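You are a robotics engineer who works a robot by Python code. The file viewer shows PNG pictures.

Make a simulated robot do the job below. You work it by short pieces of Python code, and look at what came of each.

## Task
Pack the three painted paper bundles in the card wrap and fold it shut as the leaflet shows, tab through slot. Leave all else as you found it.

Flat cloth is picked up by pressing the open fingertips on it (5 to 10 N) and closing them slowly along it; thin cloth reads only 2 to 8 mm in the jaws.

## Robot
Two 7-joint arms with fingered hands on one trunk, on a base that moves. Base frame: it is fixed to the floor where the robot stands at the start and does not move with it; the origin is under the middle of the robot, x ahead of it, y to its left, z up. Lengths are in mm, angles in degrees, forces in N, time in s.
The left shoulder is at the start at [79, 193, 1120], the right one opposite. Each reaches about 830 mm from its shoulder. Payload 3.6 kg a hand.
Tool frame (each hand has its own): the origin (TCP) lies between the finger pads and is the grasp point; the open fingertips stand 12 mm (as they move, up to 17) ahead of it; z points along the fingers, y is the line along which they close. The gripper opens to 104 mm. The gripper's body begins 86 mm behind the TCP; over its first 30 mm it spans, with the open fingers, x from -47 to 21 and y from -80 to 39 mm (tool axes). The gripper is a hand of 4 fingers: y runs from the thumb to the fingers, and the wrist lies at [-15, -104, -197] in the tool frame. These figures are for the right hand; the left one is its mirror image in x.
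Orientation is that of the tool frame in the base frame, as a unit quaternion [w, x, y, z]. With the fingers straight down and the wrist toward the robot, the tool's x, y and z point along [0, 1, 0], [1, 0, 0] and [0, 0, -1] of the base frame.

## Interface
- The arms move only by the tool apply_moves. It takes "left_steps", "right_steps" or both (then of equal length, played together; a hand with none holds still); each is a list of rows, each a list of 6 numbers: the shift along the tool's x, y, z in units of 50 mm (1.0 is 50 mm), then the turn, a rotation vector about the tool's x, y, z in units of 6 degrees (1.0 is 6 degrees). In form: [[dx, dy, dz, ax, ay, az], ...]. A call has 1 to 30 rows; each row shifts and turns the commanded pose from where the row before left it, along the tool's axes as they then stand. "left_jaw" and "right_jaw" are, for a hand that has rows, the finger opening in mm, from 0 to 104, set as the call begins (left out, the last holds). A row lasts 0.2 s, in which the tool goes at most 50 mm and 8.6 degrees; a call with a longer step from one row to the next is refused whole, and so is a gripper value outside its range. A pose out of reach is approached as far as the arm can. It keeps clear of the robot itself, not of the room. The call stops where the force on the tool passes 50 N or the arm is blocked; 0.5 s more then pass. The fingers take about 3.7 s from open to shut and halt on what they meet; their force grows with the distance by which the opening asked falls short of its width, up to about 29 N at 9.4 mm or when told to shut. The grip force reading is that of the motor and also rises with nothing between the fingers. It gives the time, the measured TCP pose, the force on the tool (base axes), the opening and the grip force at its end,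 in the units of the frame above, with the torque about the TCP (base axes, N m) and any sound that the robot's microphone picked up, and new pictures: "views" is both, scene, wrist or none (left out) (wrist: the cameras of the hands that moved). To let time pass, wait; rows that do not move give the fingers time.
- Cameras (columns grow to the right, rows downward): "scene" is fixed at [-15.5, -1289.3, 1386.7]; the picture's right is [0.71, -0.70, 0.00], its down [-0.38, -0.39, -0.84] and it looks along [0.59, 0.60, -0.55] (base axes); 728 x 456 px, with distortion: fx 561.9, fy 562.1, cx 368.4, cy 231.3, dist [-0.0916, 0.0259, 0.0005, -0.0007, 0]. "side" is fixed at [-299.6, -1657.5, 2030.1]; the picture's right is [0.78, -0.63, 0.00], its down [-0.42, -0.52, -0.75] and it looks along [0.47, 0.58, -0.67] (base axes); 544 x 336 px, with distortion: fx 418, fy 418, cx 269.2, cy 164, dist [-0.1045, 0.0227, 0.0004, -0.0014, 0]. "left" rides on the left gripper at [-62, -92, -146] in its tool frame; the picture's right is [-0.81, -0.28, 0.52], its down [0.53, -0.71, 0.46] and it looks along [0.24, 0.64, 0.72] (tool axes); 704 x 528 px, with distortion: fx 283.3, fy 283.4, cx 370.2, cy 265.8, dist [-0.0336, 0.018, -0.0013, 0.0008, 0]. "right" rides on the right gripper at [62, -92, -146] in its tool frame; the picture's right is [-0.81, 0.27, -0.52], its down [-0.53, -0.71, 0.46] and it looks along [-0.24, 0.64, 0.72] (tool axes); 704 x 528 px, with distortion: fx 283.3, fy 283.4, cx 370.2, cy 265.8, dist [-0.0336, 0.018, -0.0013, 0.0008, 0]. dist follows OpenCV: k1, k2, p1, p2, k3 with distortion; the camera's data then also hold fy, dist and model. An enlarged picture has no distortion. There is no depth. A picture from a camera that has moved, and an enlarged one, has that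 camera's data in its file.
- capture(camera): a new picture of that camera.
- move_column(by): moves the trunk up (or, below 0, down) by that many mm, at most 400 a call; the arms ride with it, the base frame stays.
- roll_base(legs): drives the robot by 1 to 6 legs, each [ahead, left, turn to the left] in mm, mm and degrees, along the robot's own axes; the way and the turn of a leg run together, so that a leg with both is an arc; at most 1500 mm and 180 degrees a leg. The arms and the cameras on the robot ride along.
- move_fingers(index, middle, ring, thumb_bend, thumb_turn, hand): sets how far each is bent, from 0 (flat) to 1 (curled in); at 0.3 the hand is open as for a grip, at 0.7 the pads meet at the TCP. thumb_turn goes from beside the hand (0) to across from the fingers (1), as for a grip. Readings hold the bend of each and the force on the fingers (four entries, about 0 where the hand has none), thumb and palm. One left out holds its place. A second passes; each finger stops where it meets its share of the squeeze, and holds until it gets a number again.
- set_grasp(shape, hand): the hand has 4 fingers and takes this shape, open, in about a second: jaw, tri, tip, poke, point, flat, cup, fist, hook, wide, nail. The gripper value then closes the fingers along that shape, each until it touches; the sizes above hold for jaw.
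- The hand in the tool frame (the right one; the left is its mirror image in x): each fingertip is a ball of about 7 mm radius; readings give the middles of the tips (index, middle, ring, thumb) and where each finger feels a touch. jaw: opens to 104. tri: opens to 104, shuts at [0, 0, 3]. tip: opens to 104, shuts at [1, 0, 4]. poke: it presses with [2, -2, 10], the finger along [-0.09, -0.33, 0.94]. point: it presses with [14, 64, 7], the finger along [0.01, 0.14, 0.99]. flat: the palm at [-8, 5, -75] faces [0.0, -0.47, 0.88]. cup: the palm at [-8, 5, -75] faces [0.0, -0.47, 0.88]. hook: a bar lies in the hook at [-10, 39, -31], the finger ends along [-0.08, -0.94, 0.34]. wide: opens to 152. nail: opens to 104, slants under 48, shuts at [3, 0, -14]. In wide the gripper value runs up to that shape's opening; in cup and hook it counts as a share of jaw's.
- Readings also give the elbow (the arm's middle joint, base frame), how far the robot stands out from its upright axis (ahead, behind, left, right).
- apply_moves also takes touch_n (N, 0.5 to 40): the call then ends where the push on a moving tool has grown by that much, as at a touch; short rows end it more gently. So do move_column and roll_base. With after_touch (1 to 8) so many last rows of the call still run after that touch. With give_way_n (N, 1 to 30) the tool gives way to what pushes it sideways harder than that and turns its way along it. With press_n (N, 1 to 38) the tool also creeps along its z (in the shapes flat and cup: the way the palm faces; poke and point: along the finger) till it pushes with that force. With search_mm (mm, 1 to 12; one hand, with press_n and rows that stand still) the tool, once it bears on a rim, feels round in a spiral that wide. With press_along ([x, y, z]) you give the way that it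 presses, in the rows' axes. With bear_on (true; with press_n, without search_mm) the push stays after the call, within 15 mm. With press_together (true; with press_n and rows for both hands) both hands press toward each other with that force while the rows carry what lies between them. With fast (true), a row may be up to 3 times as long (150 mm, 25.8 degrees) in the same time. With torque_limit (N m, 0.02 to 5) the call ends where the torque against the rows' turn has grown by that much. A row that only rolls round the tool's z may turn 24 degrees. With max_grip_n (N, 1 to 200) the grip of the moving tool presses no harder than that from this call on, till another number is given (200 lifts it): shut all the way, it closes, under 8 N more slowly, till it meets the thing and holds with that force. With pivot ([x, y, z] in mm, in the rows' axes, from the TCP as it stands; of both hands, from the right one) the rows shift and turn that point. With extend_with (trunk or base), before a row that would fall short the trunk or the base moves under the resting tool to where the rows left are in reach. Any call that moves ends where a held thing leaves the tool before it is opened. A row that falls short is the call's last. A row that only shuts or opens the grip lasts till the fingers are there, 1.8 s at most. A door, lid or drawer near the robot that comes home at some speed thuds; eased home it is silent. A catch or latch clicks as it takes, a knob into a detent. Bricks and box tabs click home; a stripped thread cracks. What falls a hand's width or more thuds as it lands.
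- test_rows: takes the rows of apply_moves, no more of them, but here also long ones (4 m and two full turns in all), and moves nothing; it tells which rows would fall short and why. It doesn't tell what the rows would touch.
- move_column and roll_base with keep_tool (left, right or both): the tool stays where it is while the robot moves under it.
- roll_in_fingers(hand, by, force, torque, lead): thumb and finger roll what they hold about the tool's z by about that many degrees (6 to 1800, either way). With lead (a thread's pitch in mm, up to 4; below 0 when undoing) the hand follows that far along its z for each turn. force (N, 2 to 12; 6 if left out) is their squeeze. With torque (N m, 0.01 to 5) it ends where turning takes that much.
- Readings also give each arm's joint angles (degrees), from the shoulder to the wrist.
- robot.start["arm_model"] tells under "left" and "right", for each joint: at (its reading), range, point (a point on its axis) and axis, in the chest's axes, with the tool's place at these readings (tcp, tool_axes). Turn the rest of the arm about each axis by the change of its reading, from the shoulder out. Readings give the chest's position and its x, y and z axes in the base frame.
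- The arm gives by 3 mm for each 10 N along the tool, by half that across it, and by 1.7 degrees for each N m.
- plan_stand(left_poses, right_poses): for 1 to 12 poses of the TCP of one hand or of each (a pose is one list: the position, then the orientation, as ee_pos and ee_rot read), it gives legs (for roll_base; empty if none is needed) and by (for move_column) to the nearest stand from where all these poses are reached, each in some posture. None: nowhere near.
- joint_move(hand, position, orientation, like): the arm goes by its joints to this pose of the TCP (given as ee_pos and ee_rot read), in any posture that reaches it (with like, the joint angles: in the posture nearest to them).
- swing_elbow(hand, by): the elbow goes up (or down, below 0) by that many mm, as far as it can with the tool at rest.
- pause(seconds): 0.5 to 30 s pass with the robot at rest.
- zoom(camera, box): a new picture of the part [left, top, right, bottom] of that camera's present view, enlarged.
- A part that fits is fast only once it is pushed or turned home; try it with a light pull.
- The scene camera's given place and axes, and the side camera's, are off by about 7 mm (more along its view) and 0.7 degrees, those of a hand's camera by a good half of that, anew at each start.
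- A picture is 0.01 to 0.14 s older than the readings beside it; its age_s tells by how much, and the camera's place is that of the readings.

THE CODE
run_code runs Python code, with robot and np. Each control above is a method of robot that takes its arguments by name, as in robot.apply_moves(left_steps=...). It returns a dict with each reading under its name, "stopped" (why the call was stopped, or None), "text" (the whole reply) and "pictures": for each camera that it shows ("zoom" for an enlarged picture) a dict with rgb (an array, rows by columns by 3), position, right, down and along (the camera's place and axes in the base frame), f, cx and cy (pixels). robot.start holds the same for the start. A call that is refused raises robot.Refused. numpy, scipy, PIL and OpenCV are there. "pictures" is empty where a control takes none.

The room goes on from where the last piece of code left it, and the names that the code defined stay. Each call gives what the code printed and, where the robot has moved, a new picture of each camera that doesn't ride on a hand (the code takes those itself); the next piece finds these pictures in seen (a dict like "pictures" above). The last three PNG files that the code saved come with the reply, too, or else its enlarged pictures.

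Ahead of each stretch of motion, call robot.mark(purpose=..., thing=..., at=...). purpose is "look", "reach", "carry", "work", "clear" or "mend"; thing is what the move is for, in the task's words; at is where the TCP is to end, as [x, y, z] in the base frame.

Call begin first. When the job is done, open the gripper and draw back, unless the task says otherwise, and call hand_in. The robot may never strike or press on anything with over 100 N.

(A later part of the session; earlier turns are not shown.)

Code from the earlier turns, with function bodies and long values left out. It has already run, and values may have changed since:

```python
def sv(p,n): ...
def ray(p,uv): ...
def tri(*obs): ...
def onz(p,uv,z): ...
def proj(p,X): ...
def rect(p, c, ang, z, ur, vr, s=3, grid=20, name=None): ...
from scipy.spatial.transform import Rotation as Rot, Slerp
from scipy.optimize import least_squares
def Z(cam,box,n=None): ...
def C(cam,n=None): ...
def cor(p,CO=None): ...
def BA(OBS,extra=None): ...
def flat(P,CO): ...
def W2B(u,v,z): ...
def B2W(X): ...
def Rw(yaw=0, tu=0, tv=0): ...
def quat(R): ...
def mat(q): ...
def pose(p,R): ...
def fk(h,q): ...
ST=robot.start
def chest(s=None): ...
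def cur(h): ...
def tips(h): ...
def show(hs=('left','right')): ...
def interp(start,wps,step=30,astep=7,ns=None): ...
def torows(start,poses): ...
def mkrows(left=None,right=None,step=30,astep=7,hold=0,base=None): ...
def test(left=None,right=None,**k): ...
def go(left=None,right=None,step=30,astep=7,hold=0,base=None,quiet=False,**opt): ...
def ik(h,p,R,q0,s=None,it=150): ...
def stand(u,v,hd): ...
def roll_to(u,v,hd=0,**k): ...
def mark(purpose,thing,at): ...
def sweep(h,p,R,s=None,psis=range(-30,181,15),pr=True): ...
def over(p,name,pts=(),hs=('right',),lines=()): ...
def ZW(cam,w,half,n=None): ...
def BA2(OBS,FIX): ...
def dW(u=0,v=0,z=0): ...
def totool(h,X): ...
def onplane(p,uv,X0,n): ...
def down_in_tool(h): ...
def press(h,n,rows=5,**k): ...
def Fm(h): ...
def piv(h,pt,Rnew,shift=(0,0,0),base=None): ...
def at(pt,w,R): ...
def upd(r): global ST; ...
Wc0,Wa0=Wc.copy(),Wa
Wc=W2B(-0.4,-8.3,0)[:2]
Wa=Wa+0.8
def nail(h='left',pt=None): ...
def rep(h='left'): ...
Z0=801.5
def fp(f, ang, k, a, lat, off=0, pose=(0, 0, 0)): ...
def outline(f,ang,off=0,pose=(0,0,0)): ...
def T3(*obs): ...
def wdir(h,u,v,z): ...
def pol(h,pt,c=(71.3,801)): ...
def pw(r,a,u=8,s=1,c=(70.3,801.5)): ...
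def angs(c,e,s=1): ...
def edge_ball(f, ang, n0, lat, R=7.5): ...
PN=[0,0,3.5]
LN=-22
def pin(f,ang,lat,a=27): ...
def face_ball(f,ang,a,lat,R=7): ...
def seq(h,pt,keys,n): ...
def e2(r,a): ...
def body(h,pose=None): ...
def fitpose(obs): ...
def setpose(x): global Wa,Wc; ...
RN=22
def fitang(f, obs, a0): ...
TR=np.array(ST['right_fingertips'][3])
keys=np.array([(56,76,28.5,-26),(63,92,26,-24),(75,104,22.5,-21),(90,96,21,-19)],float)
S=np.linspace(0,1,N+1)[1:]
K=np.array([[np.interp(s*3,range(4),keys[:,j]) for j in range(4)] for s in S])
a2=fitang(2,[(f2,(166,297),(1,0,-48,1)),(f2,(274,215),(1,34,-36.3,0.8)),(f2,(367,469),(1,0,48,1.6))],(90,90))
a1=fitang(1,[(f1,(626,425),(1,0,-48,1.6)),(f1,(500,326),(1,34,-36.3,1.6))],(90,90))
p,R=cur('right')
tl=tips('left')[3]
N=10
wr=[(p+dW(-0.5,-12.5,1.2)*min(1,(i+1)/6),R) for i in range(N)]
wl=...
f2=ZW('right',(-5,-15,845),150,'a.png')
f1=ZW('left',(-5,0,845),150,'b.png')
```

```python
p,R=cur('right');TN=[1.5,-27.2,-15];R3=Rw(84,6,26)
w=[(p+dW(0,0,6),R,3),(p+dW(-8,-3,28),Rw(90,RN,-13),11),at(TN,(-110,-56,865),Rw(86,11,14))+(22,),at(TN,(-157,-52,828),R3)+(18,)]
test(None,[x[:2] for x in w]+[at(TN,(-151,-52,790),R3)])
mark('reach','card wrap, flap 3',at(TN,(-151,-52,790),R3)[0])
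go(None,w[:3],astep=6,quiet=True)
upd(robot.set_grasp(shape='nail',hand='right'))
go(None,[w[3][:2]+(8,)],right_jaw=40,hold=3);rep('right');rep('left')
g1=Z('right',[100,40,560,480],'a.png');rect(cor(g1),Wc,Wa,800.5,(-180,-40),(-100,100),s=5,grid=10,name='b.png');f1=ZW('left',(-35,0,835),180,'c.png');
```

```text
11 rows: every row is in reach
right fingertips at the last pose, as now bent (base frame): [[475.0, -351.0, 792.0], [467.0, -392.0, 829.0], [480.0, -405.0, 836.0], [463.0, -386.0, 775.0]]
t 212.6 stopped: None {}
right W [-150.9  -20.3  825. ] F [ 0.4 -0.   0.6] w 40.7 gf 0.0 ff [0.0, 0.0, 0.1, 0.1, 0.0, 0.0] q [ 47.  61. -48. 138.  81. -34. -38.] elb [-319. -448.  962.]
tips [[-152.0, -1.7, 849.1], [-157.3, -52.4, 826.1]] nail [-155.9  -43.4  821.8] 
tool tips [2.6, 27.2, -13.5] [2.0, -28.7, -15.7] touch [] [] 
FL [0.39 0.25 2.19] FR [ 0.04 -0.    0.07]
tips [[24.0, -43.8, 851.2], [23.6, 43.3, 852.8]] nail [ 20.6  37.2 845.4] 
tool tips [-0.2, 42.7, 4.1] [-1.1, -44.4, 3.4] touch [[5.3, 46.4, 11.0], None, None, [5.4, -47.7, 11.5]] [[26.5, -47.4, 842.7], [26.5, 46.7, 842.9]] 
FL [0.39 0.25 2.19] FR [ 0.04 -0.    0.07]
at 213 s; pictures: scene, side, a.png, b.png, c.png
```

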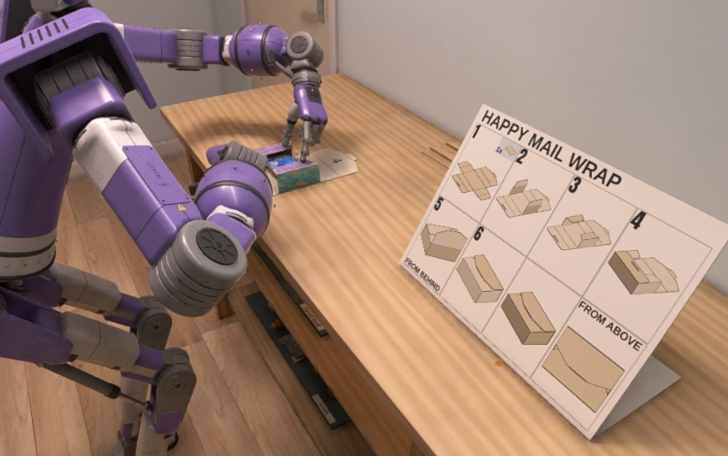

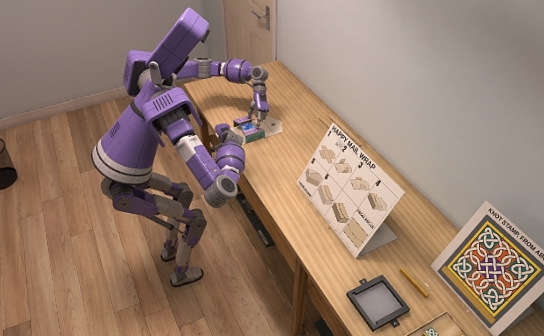

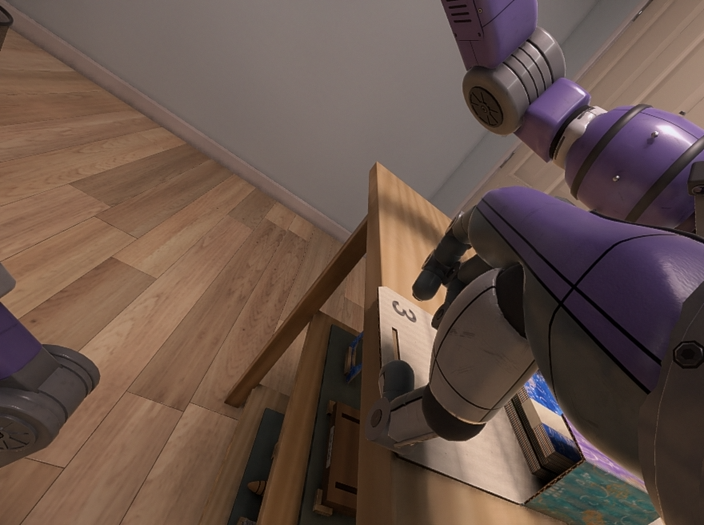

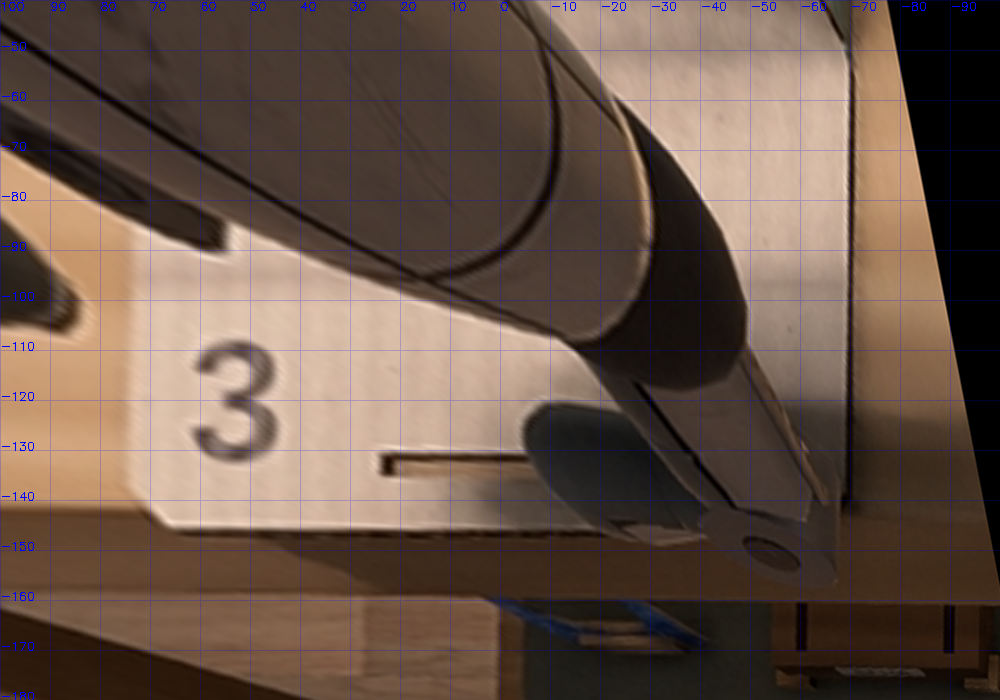

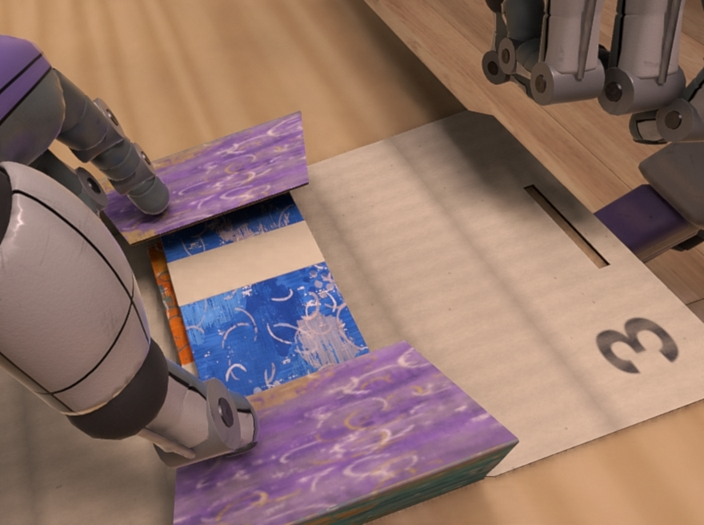

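```python
print(ST['left_grip_width'],ST['left_bend'])
TN=np.array(ST['right_fingertips'][3]);R3=Rw(78,6,26)
w=[at(TN,(-157.5,-50,802),R3)+(9,),at(TN,(-156,-50,791.5),R3)+(5,),at(TN,(-150.8,-50,790),R3)+(1.8,)]
test(None,[x[:2] for x in w])
go(None,w,touch_n=2);rep('right');rep('left')
ZW('right',(-150,-55,795),50,'a.png');ZW('left',(-148,-52,800),35,'b.png');
```

```text
75.2 [0.42, 0.96, 0.98, 0.41, 0.99]
3 rows: every row is in reach
right fingertips at the last pose, as now bent (base frame): [[481.0, -349.0, 814.0], [473.0, -391.0, 830.0], [485.0, -404.0, 835.0], [460.0, -394.0, 790.0]]
t 215.5 stopped: None {}
right W [-141.2  -18.5  789.8] F [ 0.1 -0.3 -0.1] w 40.7 gf 0.1 ff [0.0, 0.0, 0.0, 0.1, 0.0, 0.0] q [ 43.  59. -50. 134.  73. -30. -34.] elb [-330. -436.  942.]
tips [[-139.6, -0.1, 814.1], [-150.8, -49.8, 790.9]] nail [-148.7  -41.   786.6] 
tool tips [2.6, 27.2, -13.5] [2.0, -28.7, -15.7] touch [] [] 
FL [-0.16 -0.24  2.2 ] FR [ 0.06 -0.29 -0.1 ]
tips [[23.8, -45.2, 851.3], [23.6, 42.6, 852.0]] nail [ 20.6  36.4 844.6] 
tool tips [-0.3, 44.1, 4.2] [-0.6, -43.7, 4.3] touch [[4.8, 48.3, 10.7], None, None, [5.2, -50.0, 11.6]] [[26.1, -49.4, 843.3], [26.2, 48.9, 843.1]] 
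FL [-0.16 -0.24  2.2 ] FR [ 0.06 -0.29 -0.1 ]
at 216 s; pictures: scene, side, a.png, b.png
```

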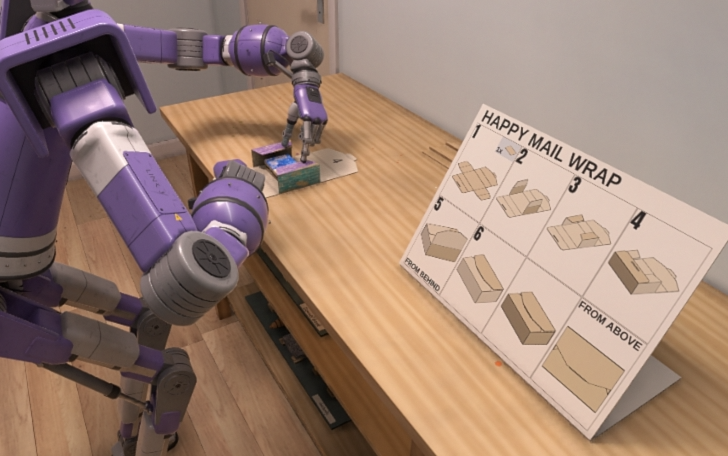

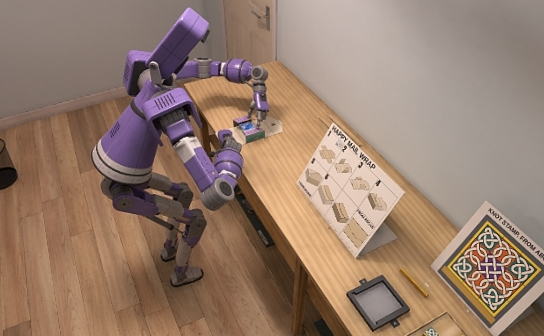

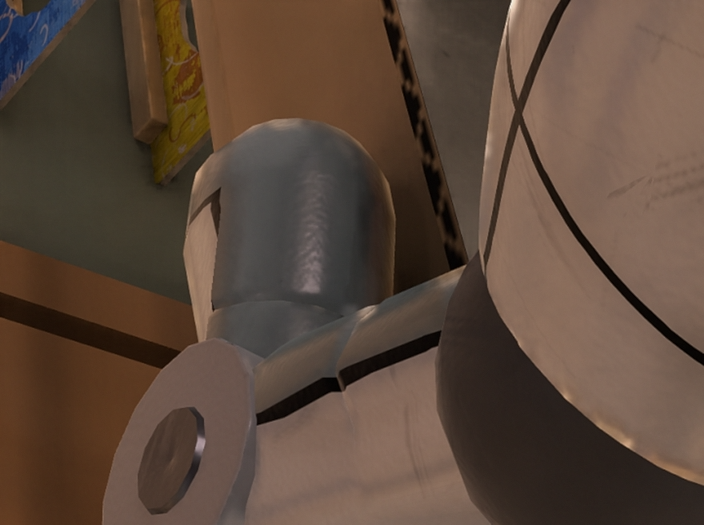

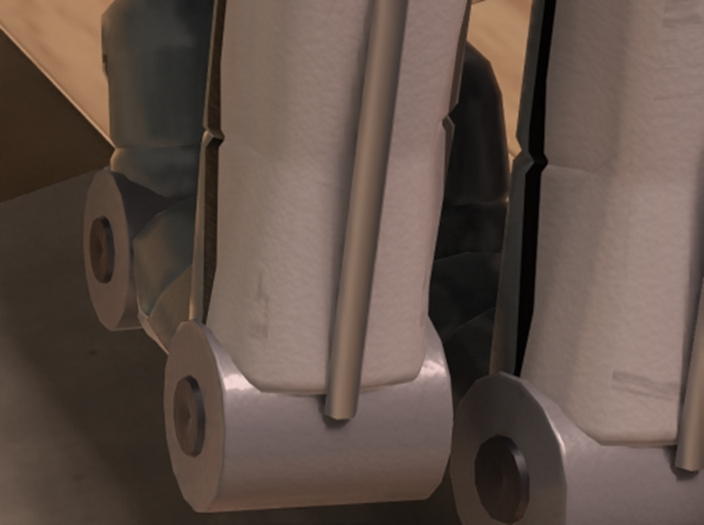

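```python
def p3(r,a,v=-50): return (-49.5-r*np.cos(np.radians(a)),v,801.5+r*np.sin(np.radians(a)))
mark('work','card wrap, flap 3',at(TN,(-26,-52,857),Rw(90,20,15))[0])
w=[at(TN,p3(r_,a_),R3)+(s_,) for r_,a_,s_ in [(100.8,0.5,4),(99.3,7,4),(96,15,5),(93,24,6),(91,35,7)]]
go(None,w,hold=1,touch_n=5);rep('right');rep('left')
ZW('right',(-110,-45,835),120,'a.png');f1=ZW('left',(-45,0,835),200,'b.png');ZW('side',(-30,0,830),32,'c.png');
```

```text
t 219.8 stopped: None {}
right W [-114.   -17.6  852.1] F [-0.7 -0.5  0.6] w 41.0 gf 0.1 ff [0.0, 0.0, 0.0, 0.0, 1.5, 0.0] q [ 52.  58. -44. 137.  78. -38. -25.] elb [-302. -436.  953.]
tips [[-112.2, 0.6, 876.4], [-124.5, -47.5, 852.8]] nail [-122.4  -38.7  848.6] 
tool tips [2.6, 27.2, -13.5] [3.1, -27.8, -14.9] touch [None, None, None, [-1.9, -24.8, -18.8]] [[-119.4, -47.8, 857.7]] 
FL [ 0.26 -0.76  1.9 ] FR [-0.72 -0.45  0.6 ]
tips [[23.6, -45.6, 850.9], [24.6, 44.9, 852.0]] nail [ 21.6  38.7 844.6] 
tool tips [-0.2, 44.5, 4.6] [0.4, -46.0, 3.9] touch [[5.1, 48.9, 10.0], None, None, [5.4, -51.2, 10.5]] [[26.5, -50.0, 843.9], [26.7, 50.1, 844.0]] 
FL [ 0.26 -0.76  1.9 ] FR [-0.72 -0.45  0.6 ]
at 220 s; pictures: scene, side, a.png, b.png, c.png
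```

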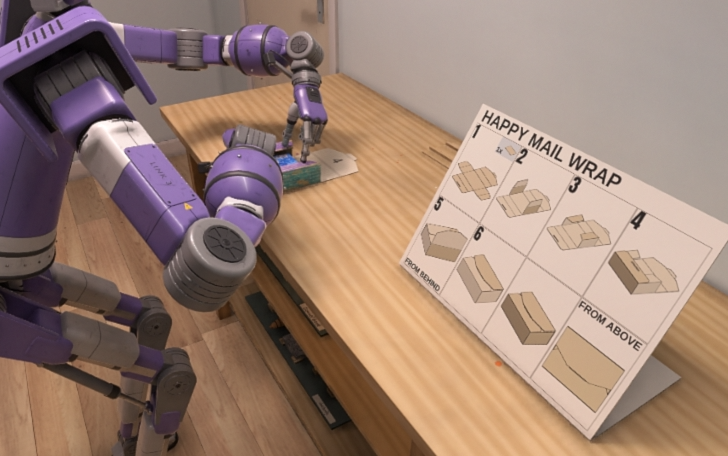

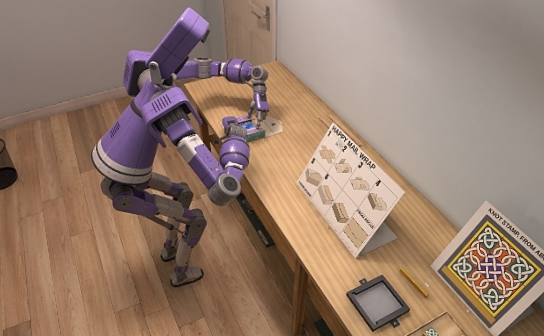

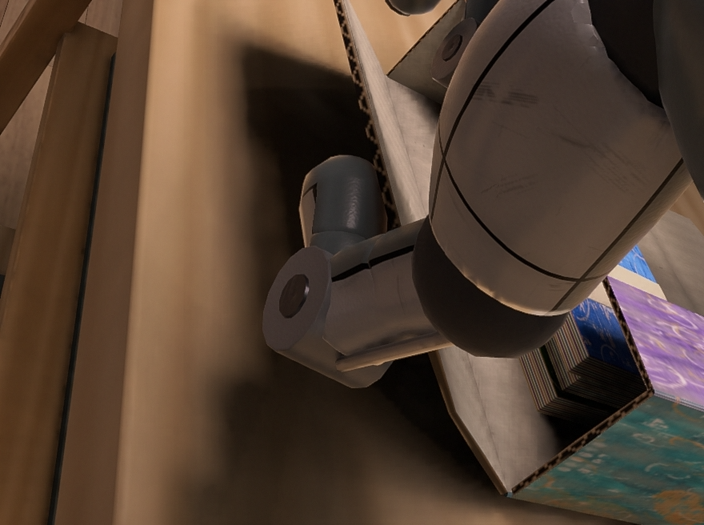

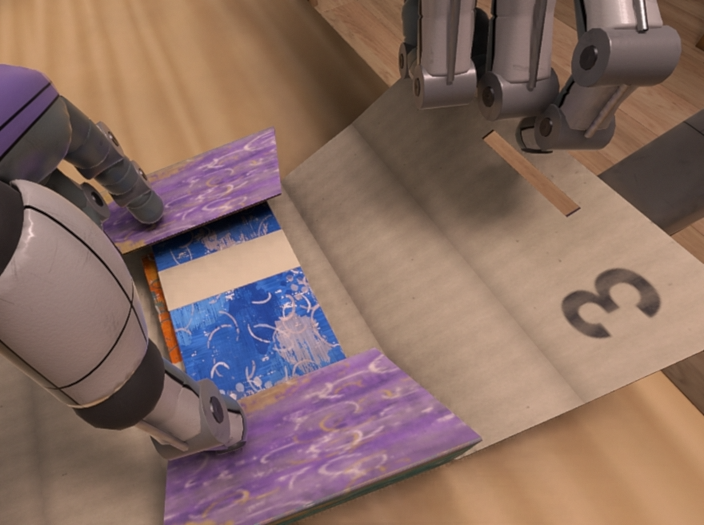

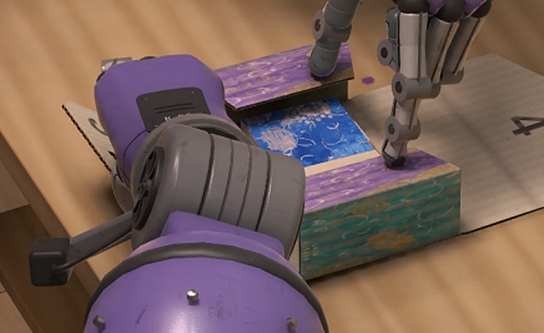

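```python
TN=np.array(ST['right_fingertips'][3])
w=[at(TN,p3(r_,a_,-50),Rw(y_,l_,t_))+(8,) for r_,a_,y_,l_,t_ in [(90.5,47,81,9,25),(90,60,86,14,23),(89.5,73,90,18,21),(89,86,90,20,20)]]
test(None,[x[:2] for x in w])
go(None,w,hold=1);rep('right');rep('left')
f2=ZW('right',(-40,-45,835),150,'a.png');f1=ZW('left',(-30,0,845),200,'b.png');f3=ZW('side',(0,0,830),34,'c.png');
```

```text
5 rows: every row is in reach
right fingertips at the last pose, as now bent (base frame): [[564.0, -364.0, 908.0], [555.0, -403.0, 931.0], [566.0, -413.0, 942.0], [552.0, -415.0, 891.0]]
t 222.8 stopped: None {}
right W [-48.2 -20.7 887.8] F [-0.5 -1.8 -0.7] w 41.0 gf 0.1 ff [1.3, 0.1, 0.0, 0.1, 2.0, 0.1] q [ 65.  52. -45. 133.  75. -48. -34.] elb [-251. -422.  957.]
tips [[-54.2, 0.2, 909.1], [-57.8, -52.1, 888.9]] nail [-55.2 -43.7 884.1] 
tool tips [1.1, 26.9, -14.1] [5.2, -29.1, -14.4] touch [[4.5, 23.5, -6.8], None, None, [-1.8, -26.9, -13.6]] [[-54.9, -0.3, 900.4], [-51.0, -50.5, 891.2]] 
FL [ 0.14 -0.18  1.9 ] FR [-0.54 -1.85 -0.7 ]
tips [[24.6, -47.7, 851.8], [24.9, 45.7, 852.7]] nail [ 21.9  39.6 845.3] 
tool tips [0.1, 46.6, 3.3] [0.2, -46.8, 3.0] touch [[4.8, 50.3, 9.9], None, None, [5.0, -52.2, 11.0]] [[26.5, -51.3, 843.9], [26.4, 51.2, 843.5]] 
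FL [ 0.14 -0.18  1.9 ] FR [-0.54 -1.85 -0.7 ]
at 223 s; pictures: scene, side, a.png, b.png, c.png
```

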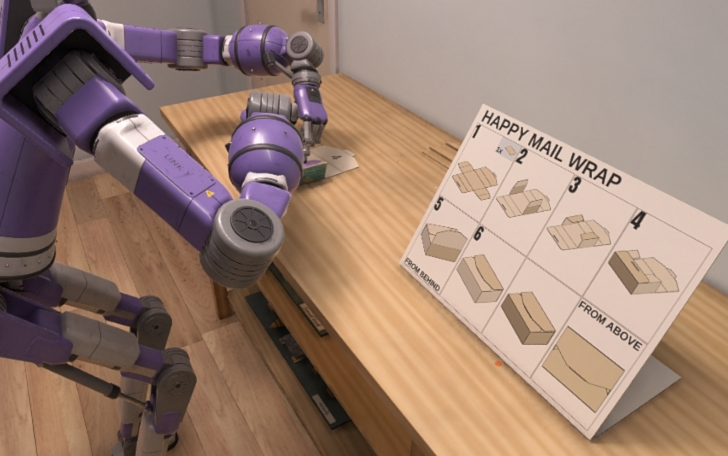

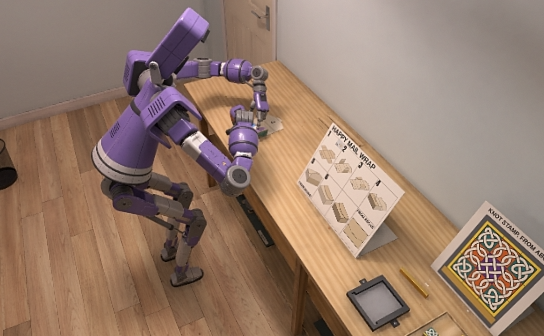

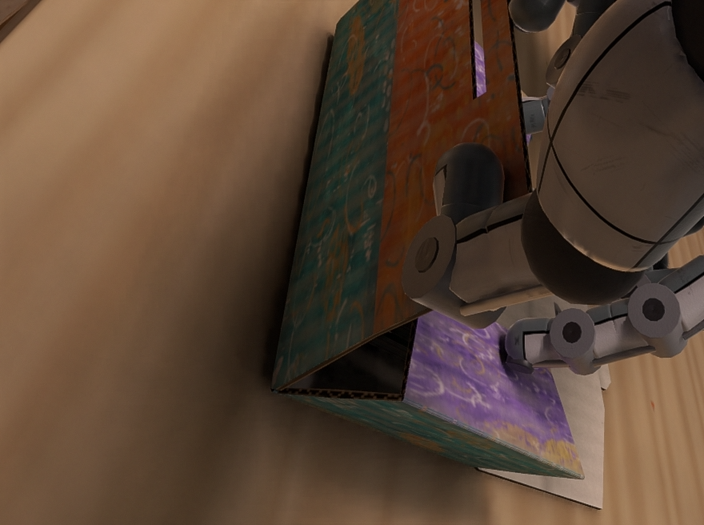

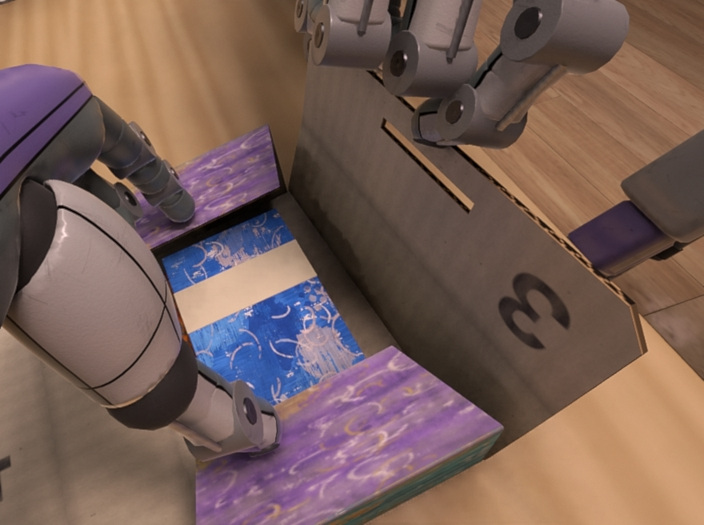

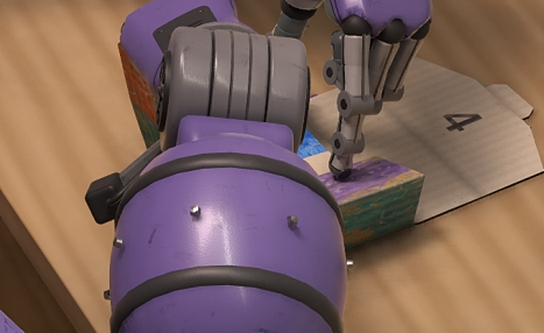

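```python
ANG={1:[90,95],2:[90,95],3:[75,10],4:[0,0,0]}
def wp(x,P):
    # x: du,dv,yaw,tilt (near side up, about crease 4),roll
    P=np.array(P,float)-[49.5,0,Z0];P=Rot.from_euler('y',x[3],degrees=True).apply(P)+[49.5,0,0]
    return Rot.from_euler('z',x[2],degrees=True).apply(P)+[x[0],x[1],Z0]
def fitall(obs,free,x0=(0,0,0,0),tiltw=0.01):
    def unpack(z):
        A={k:list(v) for k,v in ANG.items()}
        for (f,i),a in zip(free,z[4:]): A[f][i]=a
        return z[:4],A
    def r(z):
        x,A=unpack(z);o=[]
        for p,uv,f,g in obs:
            q=cor(p);X=W2B(*wp(x,fp(f,A[f],*g)));o.append((proj(q,X)[0]-uv)*((X-q['position'])@q['along'])/q['f']*(0.5 if p['cam'] in('side','scene') else 1))
        return np.concatenate(o+[[tiltw*x[3]]])
    so=least_squares(r,np.array(list(x0)+[ANG[f][i] for f,i in free],float),loss='soft_l1')
    x,A=unpack(so.x);ANG.update(A);print('pose',x.round(1),{k:np.round(v).tolist() for k,v in A.items()},'\nres',so.fun.round(1));return x
def ov(p,name,x=(0,0,0,0),off=1):
    over(p,name,hs=(),lines=[[wp(x,P) for P in L] for f in ANG for L in outline(f,ANG[f],off)])
obs=[(f2,(273,388),2,(0,0,-49,0)),(f2,(403,399),2,(1,0,-48,1)),(f2,(583,477),2,(1,0,48,1)),(f2,(602,507),4,(1,45.3,-70.7,0)),(f2,(372,335),3,(1,0,-70.7,1.6)),(f2,(474,99),3,(1,34.7,-21.2,1.6)),
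(f1,(268,124),2,(1,0,-48,1.6)),(f1,(280,189),2,(1,34,-36.3,1.6)),(f1,(394,345),1,(1,34,-36.3,1.6)),(f1,(502,427),1,(1,0,-48,1.6)),(f1,(384,117),3,(1,39.4,-21.2,0)),(f1,(469,212),3,(1,34.7,21.2,0)),(f1,(643,353),3,(1,41.5,70.7,0)),(f1,(633,304),3,(1,49.5,62.7,0)),
(f3,(414,223),2,(0,0,49,0)),(f3,(424,175),2,(1,0,48,1)),(f3,(406,32),4,(1,45.3,70.7,0))]
x=fitall(obs,[(1,0),(1,1),(2,0),(2,1),(3,0),(3,1),(4,0)]);ov(f2,'a.png',x);ov(f1,'b.png',x);ov(f3,'c.png',x)
```

```text
pose [9.6 4.8 5.6 2.8] {1: [93.0, 94.0], 2: [76.0, 117.0], 3: [75.0, 6.0], 4: [4.0, 0.0, 0.0]} 
res [ 1.4  0.9  0.4  0.3  0.5 -0.1  0.4 -0.4  0.4 -0.5 -0.2  0.9  0.5 -0.4  0.6  0.   0.1  0.   0.7 -0.7  0.9  0.2  0.6  0.5  0.   0.1 -0.5  0.3  0.1  0.6  0.4
  0.4  3.7  8.   0. ]
at 223 s; pictures: a.png, b.png, c.png
```

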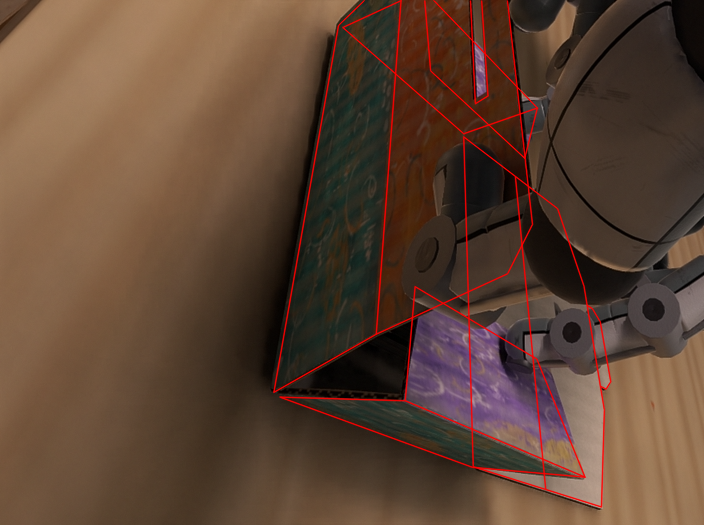

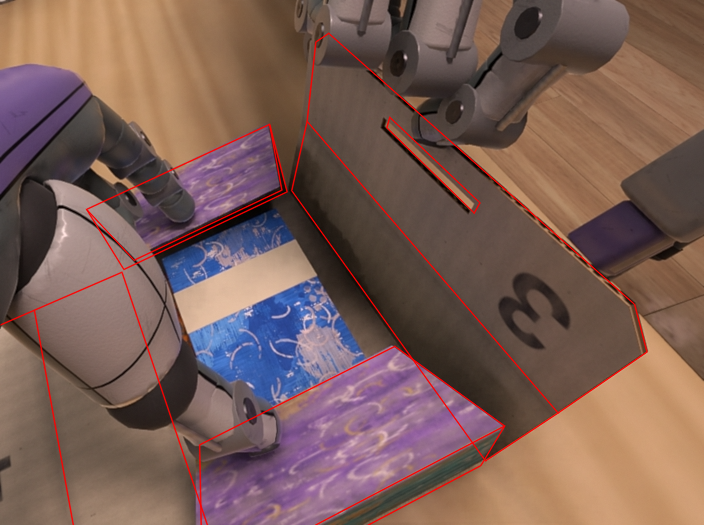

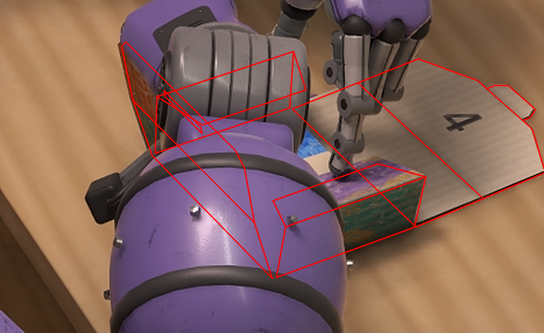

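```python
setpose(x[:3]);rep('right');rep('left')
TN=np.array([3,-28.3,-14.6]);tr=tips('right')[3]
wr=[at(TN,(-79,-49,888),Rw(80,18,25)),at(TN,(-84,-47,886.5),Rw(50,20,20)),at(TN,(-86,-45,885.5),Rw(22,17,8)),at(TN,(-86,-45,885.5),Rw(4,14,0))]
wq=[at(PN,pin(3,a_,-43,42),Rw(3,t_,0)) for a_,t_ in [((76,6),9),((72,22),-4),((66,45),-17),((60,70),-26)]]
test(None,wr+wq,astep=8)
for p_ in (wr[-1],wq[0],wq[-1]): print(body('right',p_));sweep('right',*p_,psis=(45,60,75,90))
wl=[at([0,0,3.3],(23,0,852.3),Rw(-90,LN,0))]
print(body('left',wl[0]))
```

```text
tips [[-64.0, 1.6, 909.1], [-72.7, -50.1, 888.9]] nail [-69.2 -42.  884.1] 
tool tips [1.1, 26.9, -14.1] [5.2, -29.1, -14.4] touch [[4.5, 23.5, -6.8], None, None, [-1.8, -26.9, -13.6]] [[-64.7, 1.2, 900.4], [-65.7, -49.2, 891.2]] 
FL [ 0.12 -0.19  1.9 ] FR [-0.72 -1.78 -0.7 ]
tips [[9.8, -53.7, 851.8], [19.2, 39.2, 852.7]] nail [ 15.6  33.4 845.3] 
tool tips [0.1, 46.6, 3.3] [0.2, -46.8, 3.0] touch [[4.8, 50.3, 9.9], None, None, [5.0, -52.2, 11.0]] [[11.3, -57.5, 843.9], [21.2, 44.5, 843.5]] 
FL [ 0.12 -0.19  1.9 ] FR [-0.72 -1.78 -0.7 ]
20 rows: right hand would fall short: row 8, 9, 10, 11, 12, 13, 14 (row 8: joint 4 at its end (1 is at the shoulder); short by 2.0 mm and 6.0 degrees; another posture of the arm reaches the last pose; with extend_with the robot looks for a place from which the rows are in reach)
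right fingertips at the last pose, as now bent (base frame): [[609.0, -411.0, 878.0], [596.0, -421.0, 921.0], [595.0, -438.0, 929.0], [561.0, -405.0, 903.0]]
{'iPIP': [-15.0, -40.0, 925.0], 'iMCP': [-46.0, -36.0, 957.0], 'mPIP': [-21.0, -53.0, 920.0], 'mDIP': [-49.0, -55.0, 908.0], 'rPIP': [-23.0, -70.0, 923.0], 'rMCP': [-46.0, -76.0, 959.0], 'tMCP': [-115.0, -47.0, 920.0], 'cam': [-183.0, 9.0, 997.0], 'wrist': [-202.0, -68.0, 1044.0]}
d 230
45 [-261. -302.  884.] []
60 [-228. -336.  939.] []
75 [-198. -355. 1003.] []
90 [-174. -355. 1071.] []
{'iPIP': [-24.0, -37.0, 935.0], 'iMCP': [-52.0, -34.0, 969.0], 'mPIP': [-31.0, -51.0, 930.0], 'mDIP': [-60.0, -52.0, 920.0], 'rPIP': [-33.0, -68.0, 934.0], 'rMCP': [-52.0, -74.0, 971.0], 'tMCP': [-124.0, -44.0, 938.0], 'cam': [-185.0, 14.0, 1021.0], 'wrist': [-201.0, -63.0, 1070.0]}
d 226
45 [-236. -291.  894.] []
60 [-208. -327.  951.] []
75 [-185. -347. 1016.] []
90 [-167. -350. 1087.] []
{'iPIP': [16.0, -37.0, 888.0], 'iMCP': [12.0, -34.0, 932.0], 'mPIP': [7.0, -51.0, 888.0], 'mDIP': [-22.0, -52.0, 896.0], 'rPIP': [8.0, -68.0, 892.0], 'rMCP': [13.0, -74.0, 934.0], 'tMCP': [-64.0, -44.0, 948.0], 'cam': [-66.0, 14.0, 1050.0], 'wrist': [-51.0, -63.0, 1100.0]}
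d 364
45 [-177. -268.  938.] []
60 [-166. -304.  988.] [[92, 29, -59, 117, 62, -109, 64]]
75 [-158. -327. 1046.] [[105, 34, -74, 117, 70, -97, 70]]
90 [-153. -334. 1107.] [[120, 35, -91, 117, 78, -84, 73], [-60, 145, 89, 117, 78, -84, 73]]
{'iPIP': [35.0, -50.0, 890.0], 'iMCP': [44.0, -28.0, 927.0], 'mPIP': [46.0, -42.0, 881.0], 'mDIP': [44.0, -12.0, 877.0], 'rPIP': [63.0, -40.0, 879.0], 'rMCP': [82.0, -26.0, 914.0], 'tMCP': [43.0, 48.0, 907.0], 'cam': [21.0, 92.0, 1014.0], 'wrist': [112.0, 104.0, 1032.0]}
at 223 s; pictures: scene, side
```

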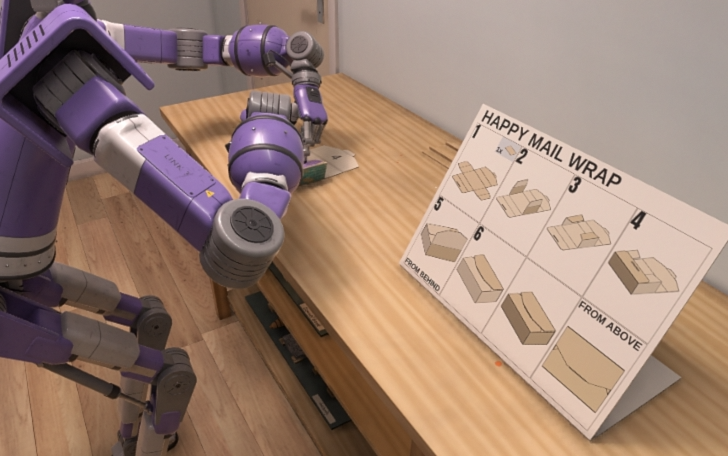

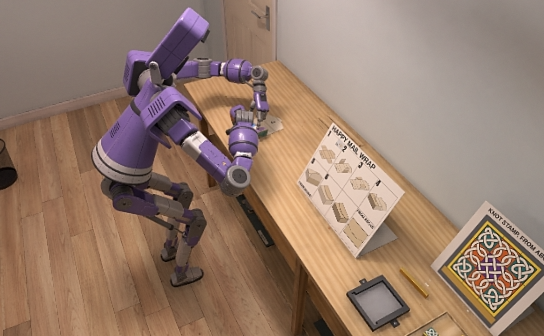

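```python
wr=[at(TN,(-78,-49,889),Rw(80,16,24)),at(TN,(-83,-47,887.5),Rw(55,11,15)),at(TN,(-85,-44,886),Rw(28,7,3)),at(TN,(-85,-42,886),Rw(6,6,-5))]
wq=[at(PN,pin(3,a_,-40,42),Rw(4,t_,-5)) for a_,t_ in [((76,6),3),((71,22),-5),((63,46),-13),((55,70),-19)]]
test(None,wr+wq,astep=8)
tl=tips('left');m0=(tl[0]+tl[3])/2
wl=[at([0,0,3.3],(23,0,851.3),Rw(-90,LN,0))+(1.2,)]
go(wl,wr,astep=8,left_jaw=73,hold=1);rep('right');rep('left')
f2=ZW('right',(-40,-25,845),190,'a.png');f1=ZW('left',(-30,0,845),200,'b.png');f3=ZW('scene',(-20,0,840),55,'c.png');
```

```text
17 rows: every row is in reach
right fingertips at the last pose, as now bent (base frame): [[603.0, -407.0, 882.0], [585.0, -413.0, 923.0], [583.0, -428.0, 933.0], [551.0, -399.0, 901.0]]
t 223.9 stopped: stopped in row 3 (left hand): the held thing left the tool; the commanded pose is now the measured one {}
left W [ 19.2  -5.1 856.5] F [-0.2  0.1 -0.2] w 69.3 gf 0.1 ff [0.0, 0.0, 0.0, 0.1, 0.0, 0.0] q [100.  26. -71.  79. 108. -78. -34.] elb [ -71.  310. 1020.]
right W [-65.9 -19.  887.4] F [-0.7 -0.5 -0.3] w 40.9 gf 0.1 ff [0.1, 0.1, 0.0, 0.0, 0.1, 0.0] q [ 62.  53. -43. 133.  77. -45. -24.] elb [-311. -401.  957.]
tips [[-63.9, -0.2, 911.2], [-79.3, -47.5, 888.5]] nail [-75.6 -39.3 884. ] 
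tool tips [1.1, 26.9, -14.1] [2.6, -27.8, -14.7] touch [] [] 
FL [-0.21  0.08 -0.2 ] FR [-0.65 -0.47 -0.3 ]
tips [[14.6, -48.0, 852.9], [21.5, 38.4, 854.4]] nail [ 18.1  32.5 847. ] 
tool tips [0.0, 43.2, 3.6] [0.1, -43.5, 2.5] touch [] [] 
FL [-0.21  0.08 -0.2 ] FR [-0.65 -0.47 -0.3 ]
at 224 s; pictures: scene, side, a.png, b.png, c.png
```

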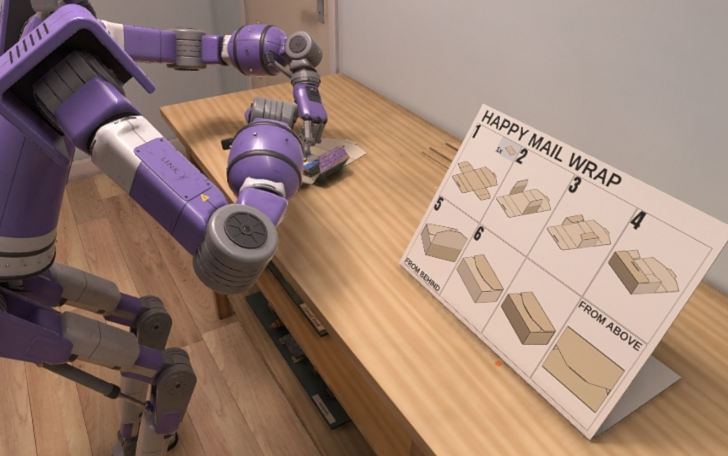

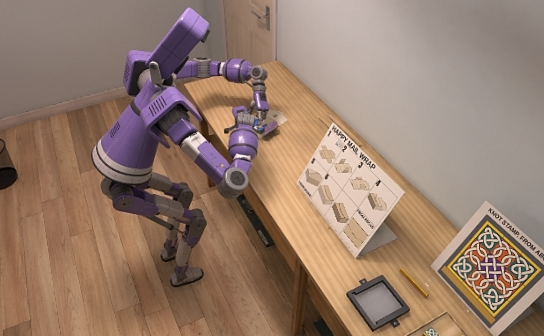

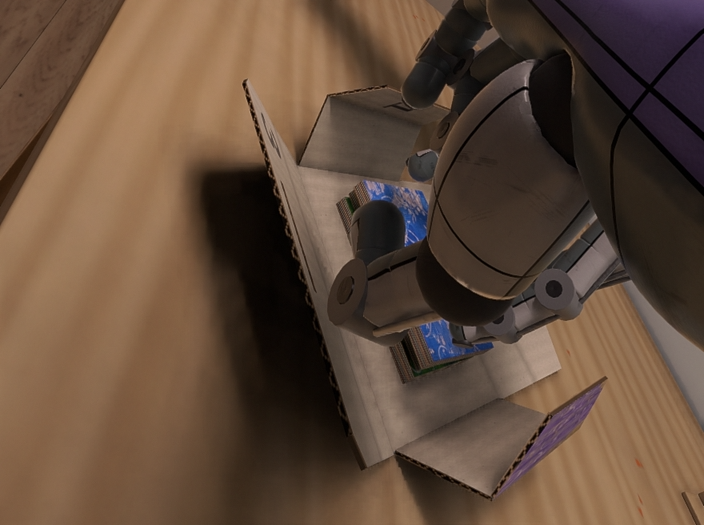

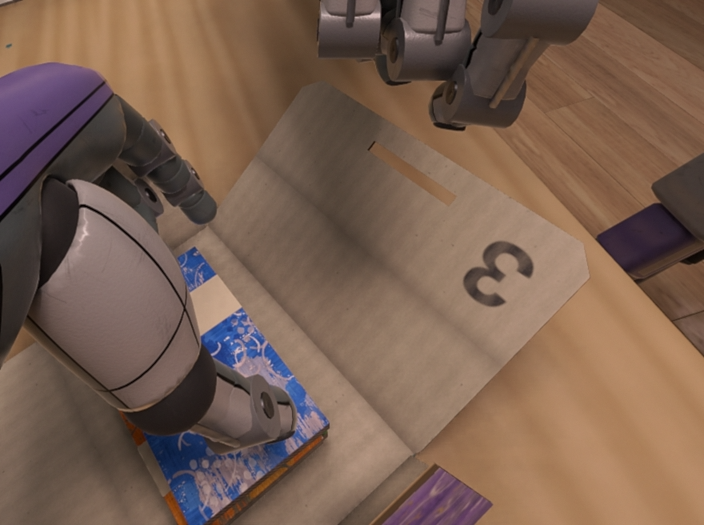

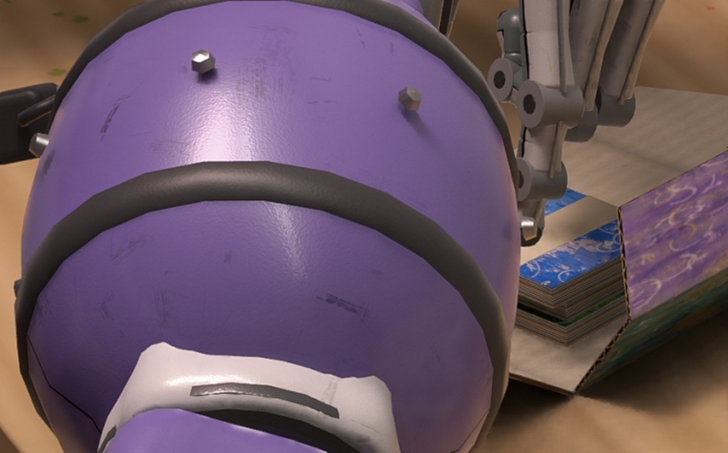

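```python
print(ST['text'][:200])
f1=ZW('left',(20,20,820),260,'a.png');f3=ZW('side',(30,0,830),42,'b.png');f4=ZW('scene',(60,0,830),75,'c.png');
```

```text
time_s: 223.9
left_ee_pos: [645.6, -380.0, 856.5]
left_ee_rot: [-0.02, 0.978, -0.087, -0.19]
left_contact_force: [-0.2, 0.1, -0.2]
left_ft_torque: [-0.02, -0.01, -0.04]
left_grip_width: 69.3
left_gras
at 224 s; pictures: a.png, b.png, c.png
```

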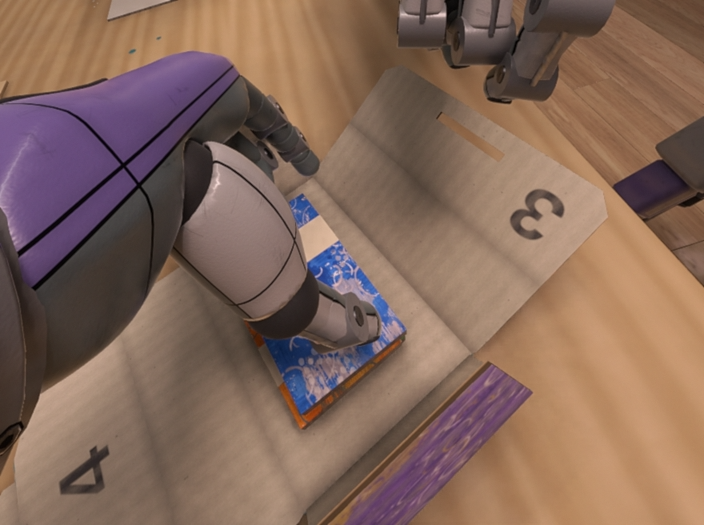

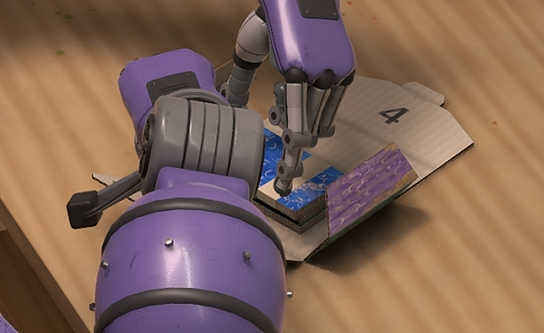

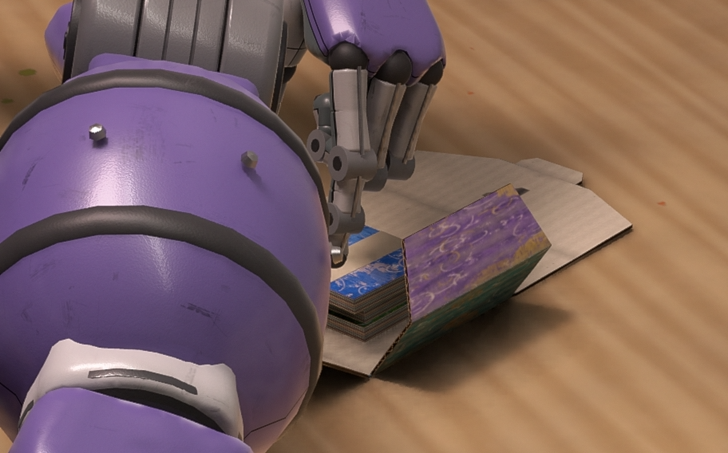

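```python
ANG.update({1:[55,50],2:[50,55],3:[40,6],4:[0,0,0]})
obs=[(f2,(396,453),2,(0,0,-49,0)),(f2,(493,499),2,(1,0,-48,1)),(f2,(550,414),2,(1,34,-36.3,1)),(f2,(606,377),2,(1,34,36.3,1)),(f2,(299,164),1,(0,0,-49,0)),(f2,(328,95),1,(1,0,-48,0.5)),(f2,(387,87),1,(1,34,-36.3,0.5)),(f2,(561,370),4,(1,45.3,-70.7,0)),
(f1,(472,353),1,(0,0,-49,0)),(f1,(531,391),1,(1,0,-48,1.6)),(f1,(491,363),1,(1,34,-36.3,1.6)),(f1,(607,218),3,(1,41.5,70.7,0)),(f1,(602,191),3,(1,49.5,62.7,0)),(f1,(388,69),3,(1,41.5,-70.7,0)),(f1,(441,110),3,(1,39.4,-21.2,0)),
(f4,(371,376),2,(0,0,-49,0)),(f4,(632,226),4,(1,45.3,-70.7,0)),(f4,(550,244),2,(1,0,48,1.6)),(f4,(513,184),2,(1,34,36.3,1.6)),(f3,(473,142),4,(1,45.3,-70.7,0))]
x=fitall(obs,[(1,0),(1,1),(2,0),(2,1),(3,0),(3,1)],x0=(30,0,20,0),tiltw=5);ov(f2,'a.png',x);ov(f1,'b.png',x);ov(f4,'c.png',x)
```

```text
pose [42.3  4.1 14.5 -0. ] {1: [59.0, 56.0], 2: [54.0, 60.0], 3: [26.0, 18.0], 4: [0, 0, 0]} 
res [-0.9 -0.3 -0.3 -0.1  0.2 -0.1 -0.2  0.  -0.7  1.5  0.6  1.   0.7  0.3 -2.2  0.  -0.4  0.2  1.2  0.5  0.7 -0.3  0.1 -0.4  0.  -0.2 -0.8  0.1  0.7  0.5  0.3
 -0.3  0.5  0.5  0.9  0.   0.  -0.3  0.8  1.  -0.2]
at 224 s; pictures: a.png, b.png, c.png
```

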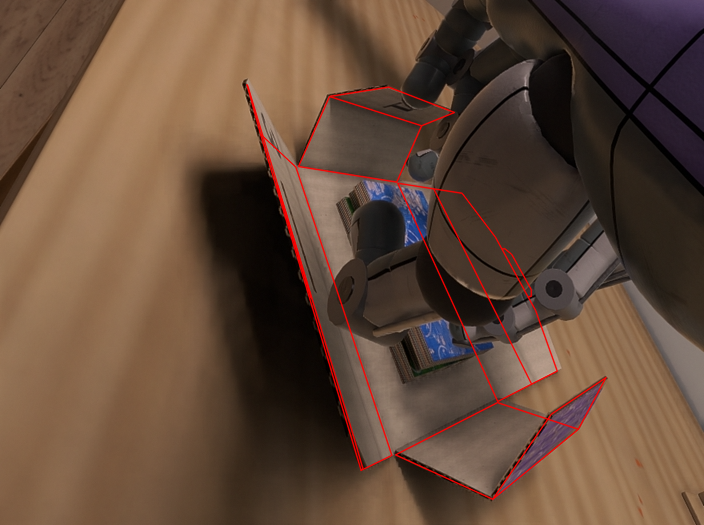

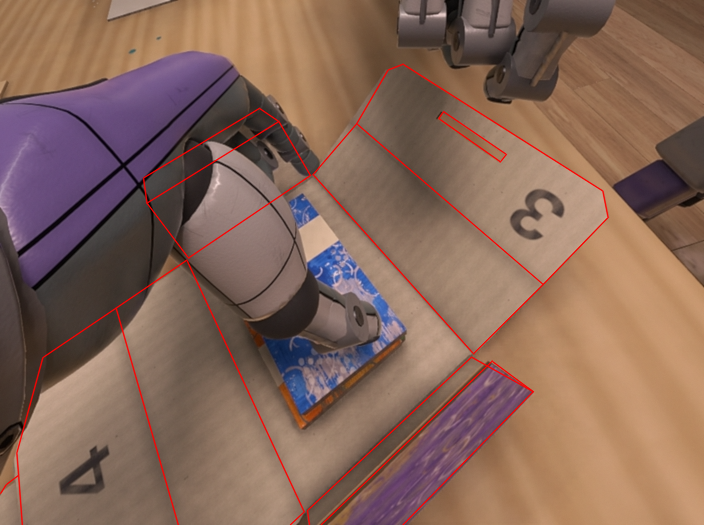

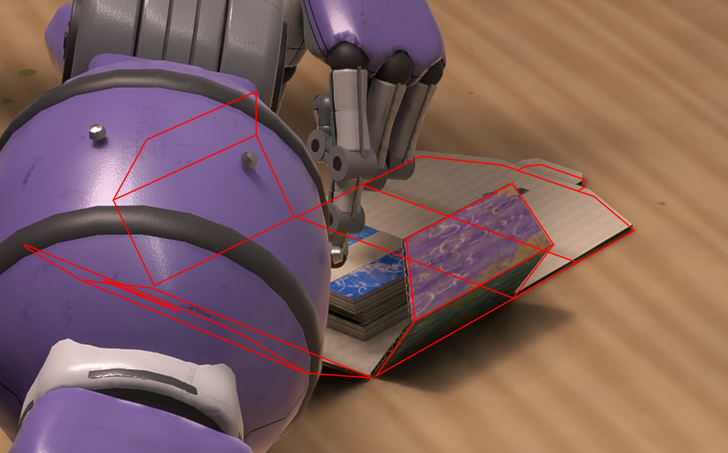

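```python
setpose(x[:3]);print(Wc,Wa,Wc-Wc0);print(tips('left'),tips('right'))
LT=[0,-59,2];LI=[-0.3,57.5,3];RI=[1,57.8,2.5]
RL=Rw(-90,-18,-14);RR=Rw(80,16,10)
p,R=cur('left');wl=[(p+[0,0,28],R,14),at(LT,(14,85,892),RL)+(14,),at(LT,(22,103,882),RL)+(12,),at(LT,(23,105,860),RL)+(11,)]
p,R=cur('right');wr=[(W2B(-85,-95,905),Rw(76,16,15),22),at(RI,(-24,-108,885),RR)+(18,),at(RI,(-18,-105,864),RR)+(11,)]
test([w_[:2] for w_ in wl]+[at(LT,(23,50,854),RL),at(LT,(23,58,855),Rw(-90,-18,0))],[w_[:2] for w_ in wr]+[at(RI,(-18,-47,854),RR)])
mark('mend','card wrap, flaps 1 and 2',W2B(23,0,857))
go(wl,wr,left_jaw=104,right_jaw=104,hold=1);rep('right');rep('left')
f2=ZW('right',(0,-25,835),120,'a.png');f1=ZW('left',(-10,0,835),200,'b.png');f3=ZW('side',(0,0,830),36,'c.png');
```

```text
[ 669.59726244 -373.31244983] 8.45931149391416 [49.89726244 -3.21244983]
[[-39.8 -43.6 852.9]
 [  0.7  -7.  896.2]
 [ 19.1 -10.1 898.3]
 [-11.6  38.4 854.4]] [[-103.9   22.4  911.2]
 [-121.6  -16.3  929.1]
 [-112.3  -29.7  936.9]
 [-130.7  -19.6  888.5]]
12 rows: every row is in reach
left fingertips at the last pose, as now bent (base frame): [[697.0, -413.0, 853.0], [714.0, -363.0, 899.0], [731.0, -357.0, 901.0], [684.0, -327.0, 854.0]]
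right fingertips at the last pose, as now bent (base frame): [[656.0, -456.0, 863.0], [656.0, -493.0, 890.0], [670.0, -500.0, 901.0], [653.0, -510.0, 852.0]]
t 227.1 stopped: None {}
left W [ 21.7  49.1 875.2] F [-0.5  0.2 -0.5] w 102.1 gf 0.1 ff [0.0, 0.0, 0.1, 0.1, 0.1, 0.0] q [ 90.  45. -60.  92. 110. -61. -34.] elb [ -63.  436. 1004.]
right W [ -25.8 -161.4  854.6] F [-0.2  0.  -1.1] w 91.6 gf 0.1 ff [0.0, 0.0, 0.0, 0.1, 0.0, 0.0] q [ 79.  45. -41.  86. 104. -76. -79.] elb [-371. -298.  975.]
tips [[-15.3, -104.6, 866.3], [-35.5, -218.0, 840.3]] nail [ -32.3 -210.7  834.1] 
tool tips [-0.4, 59.0, 1.5] [0.2, -59.1, 1.3] touch [] [] 
FL [-0.48  0.17 -0.5 ] FR [-0.2   0.03 -1.1 ]
tips [[20.6, -7.7, 887.8], [21.2, 107.4, 859.1]] nail [ 18.7  99.6 853.3] 
tool tips [-0.3, 58.1, 1.7] [-0.2, -60.5, 1.7] touch [] [] 
FL [-0.48  0.17 -0.5 ] FR [-0.2   0.03 -1.1 ]
at 228 s; pictures: scene, side, a.png, b.png, c.png
```

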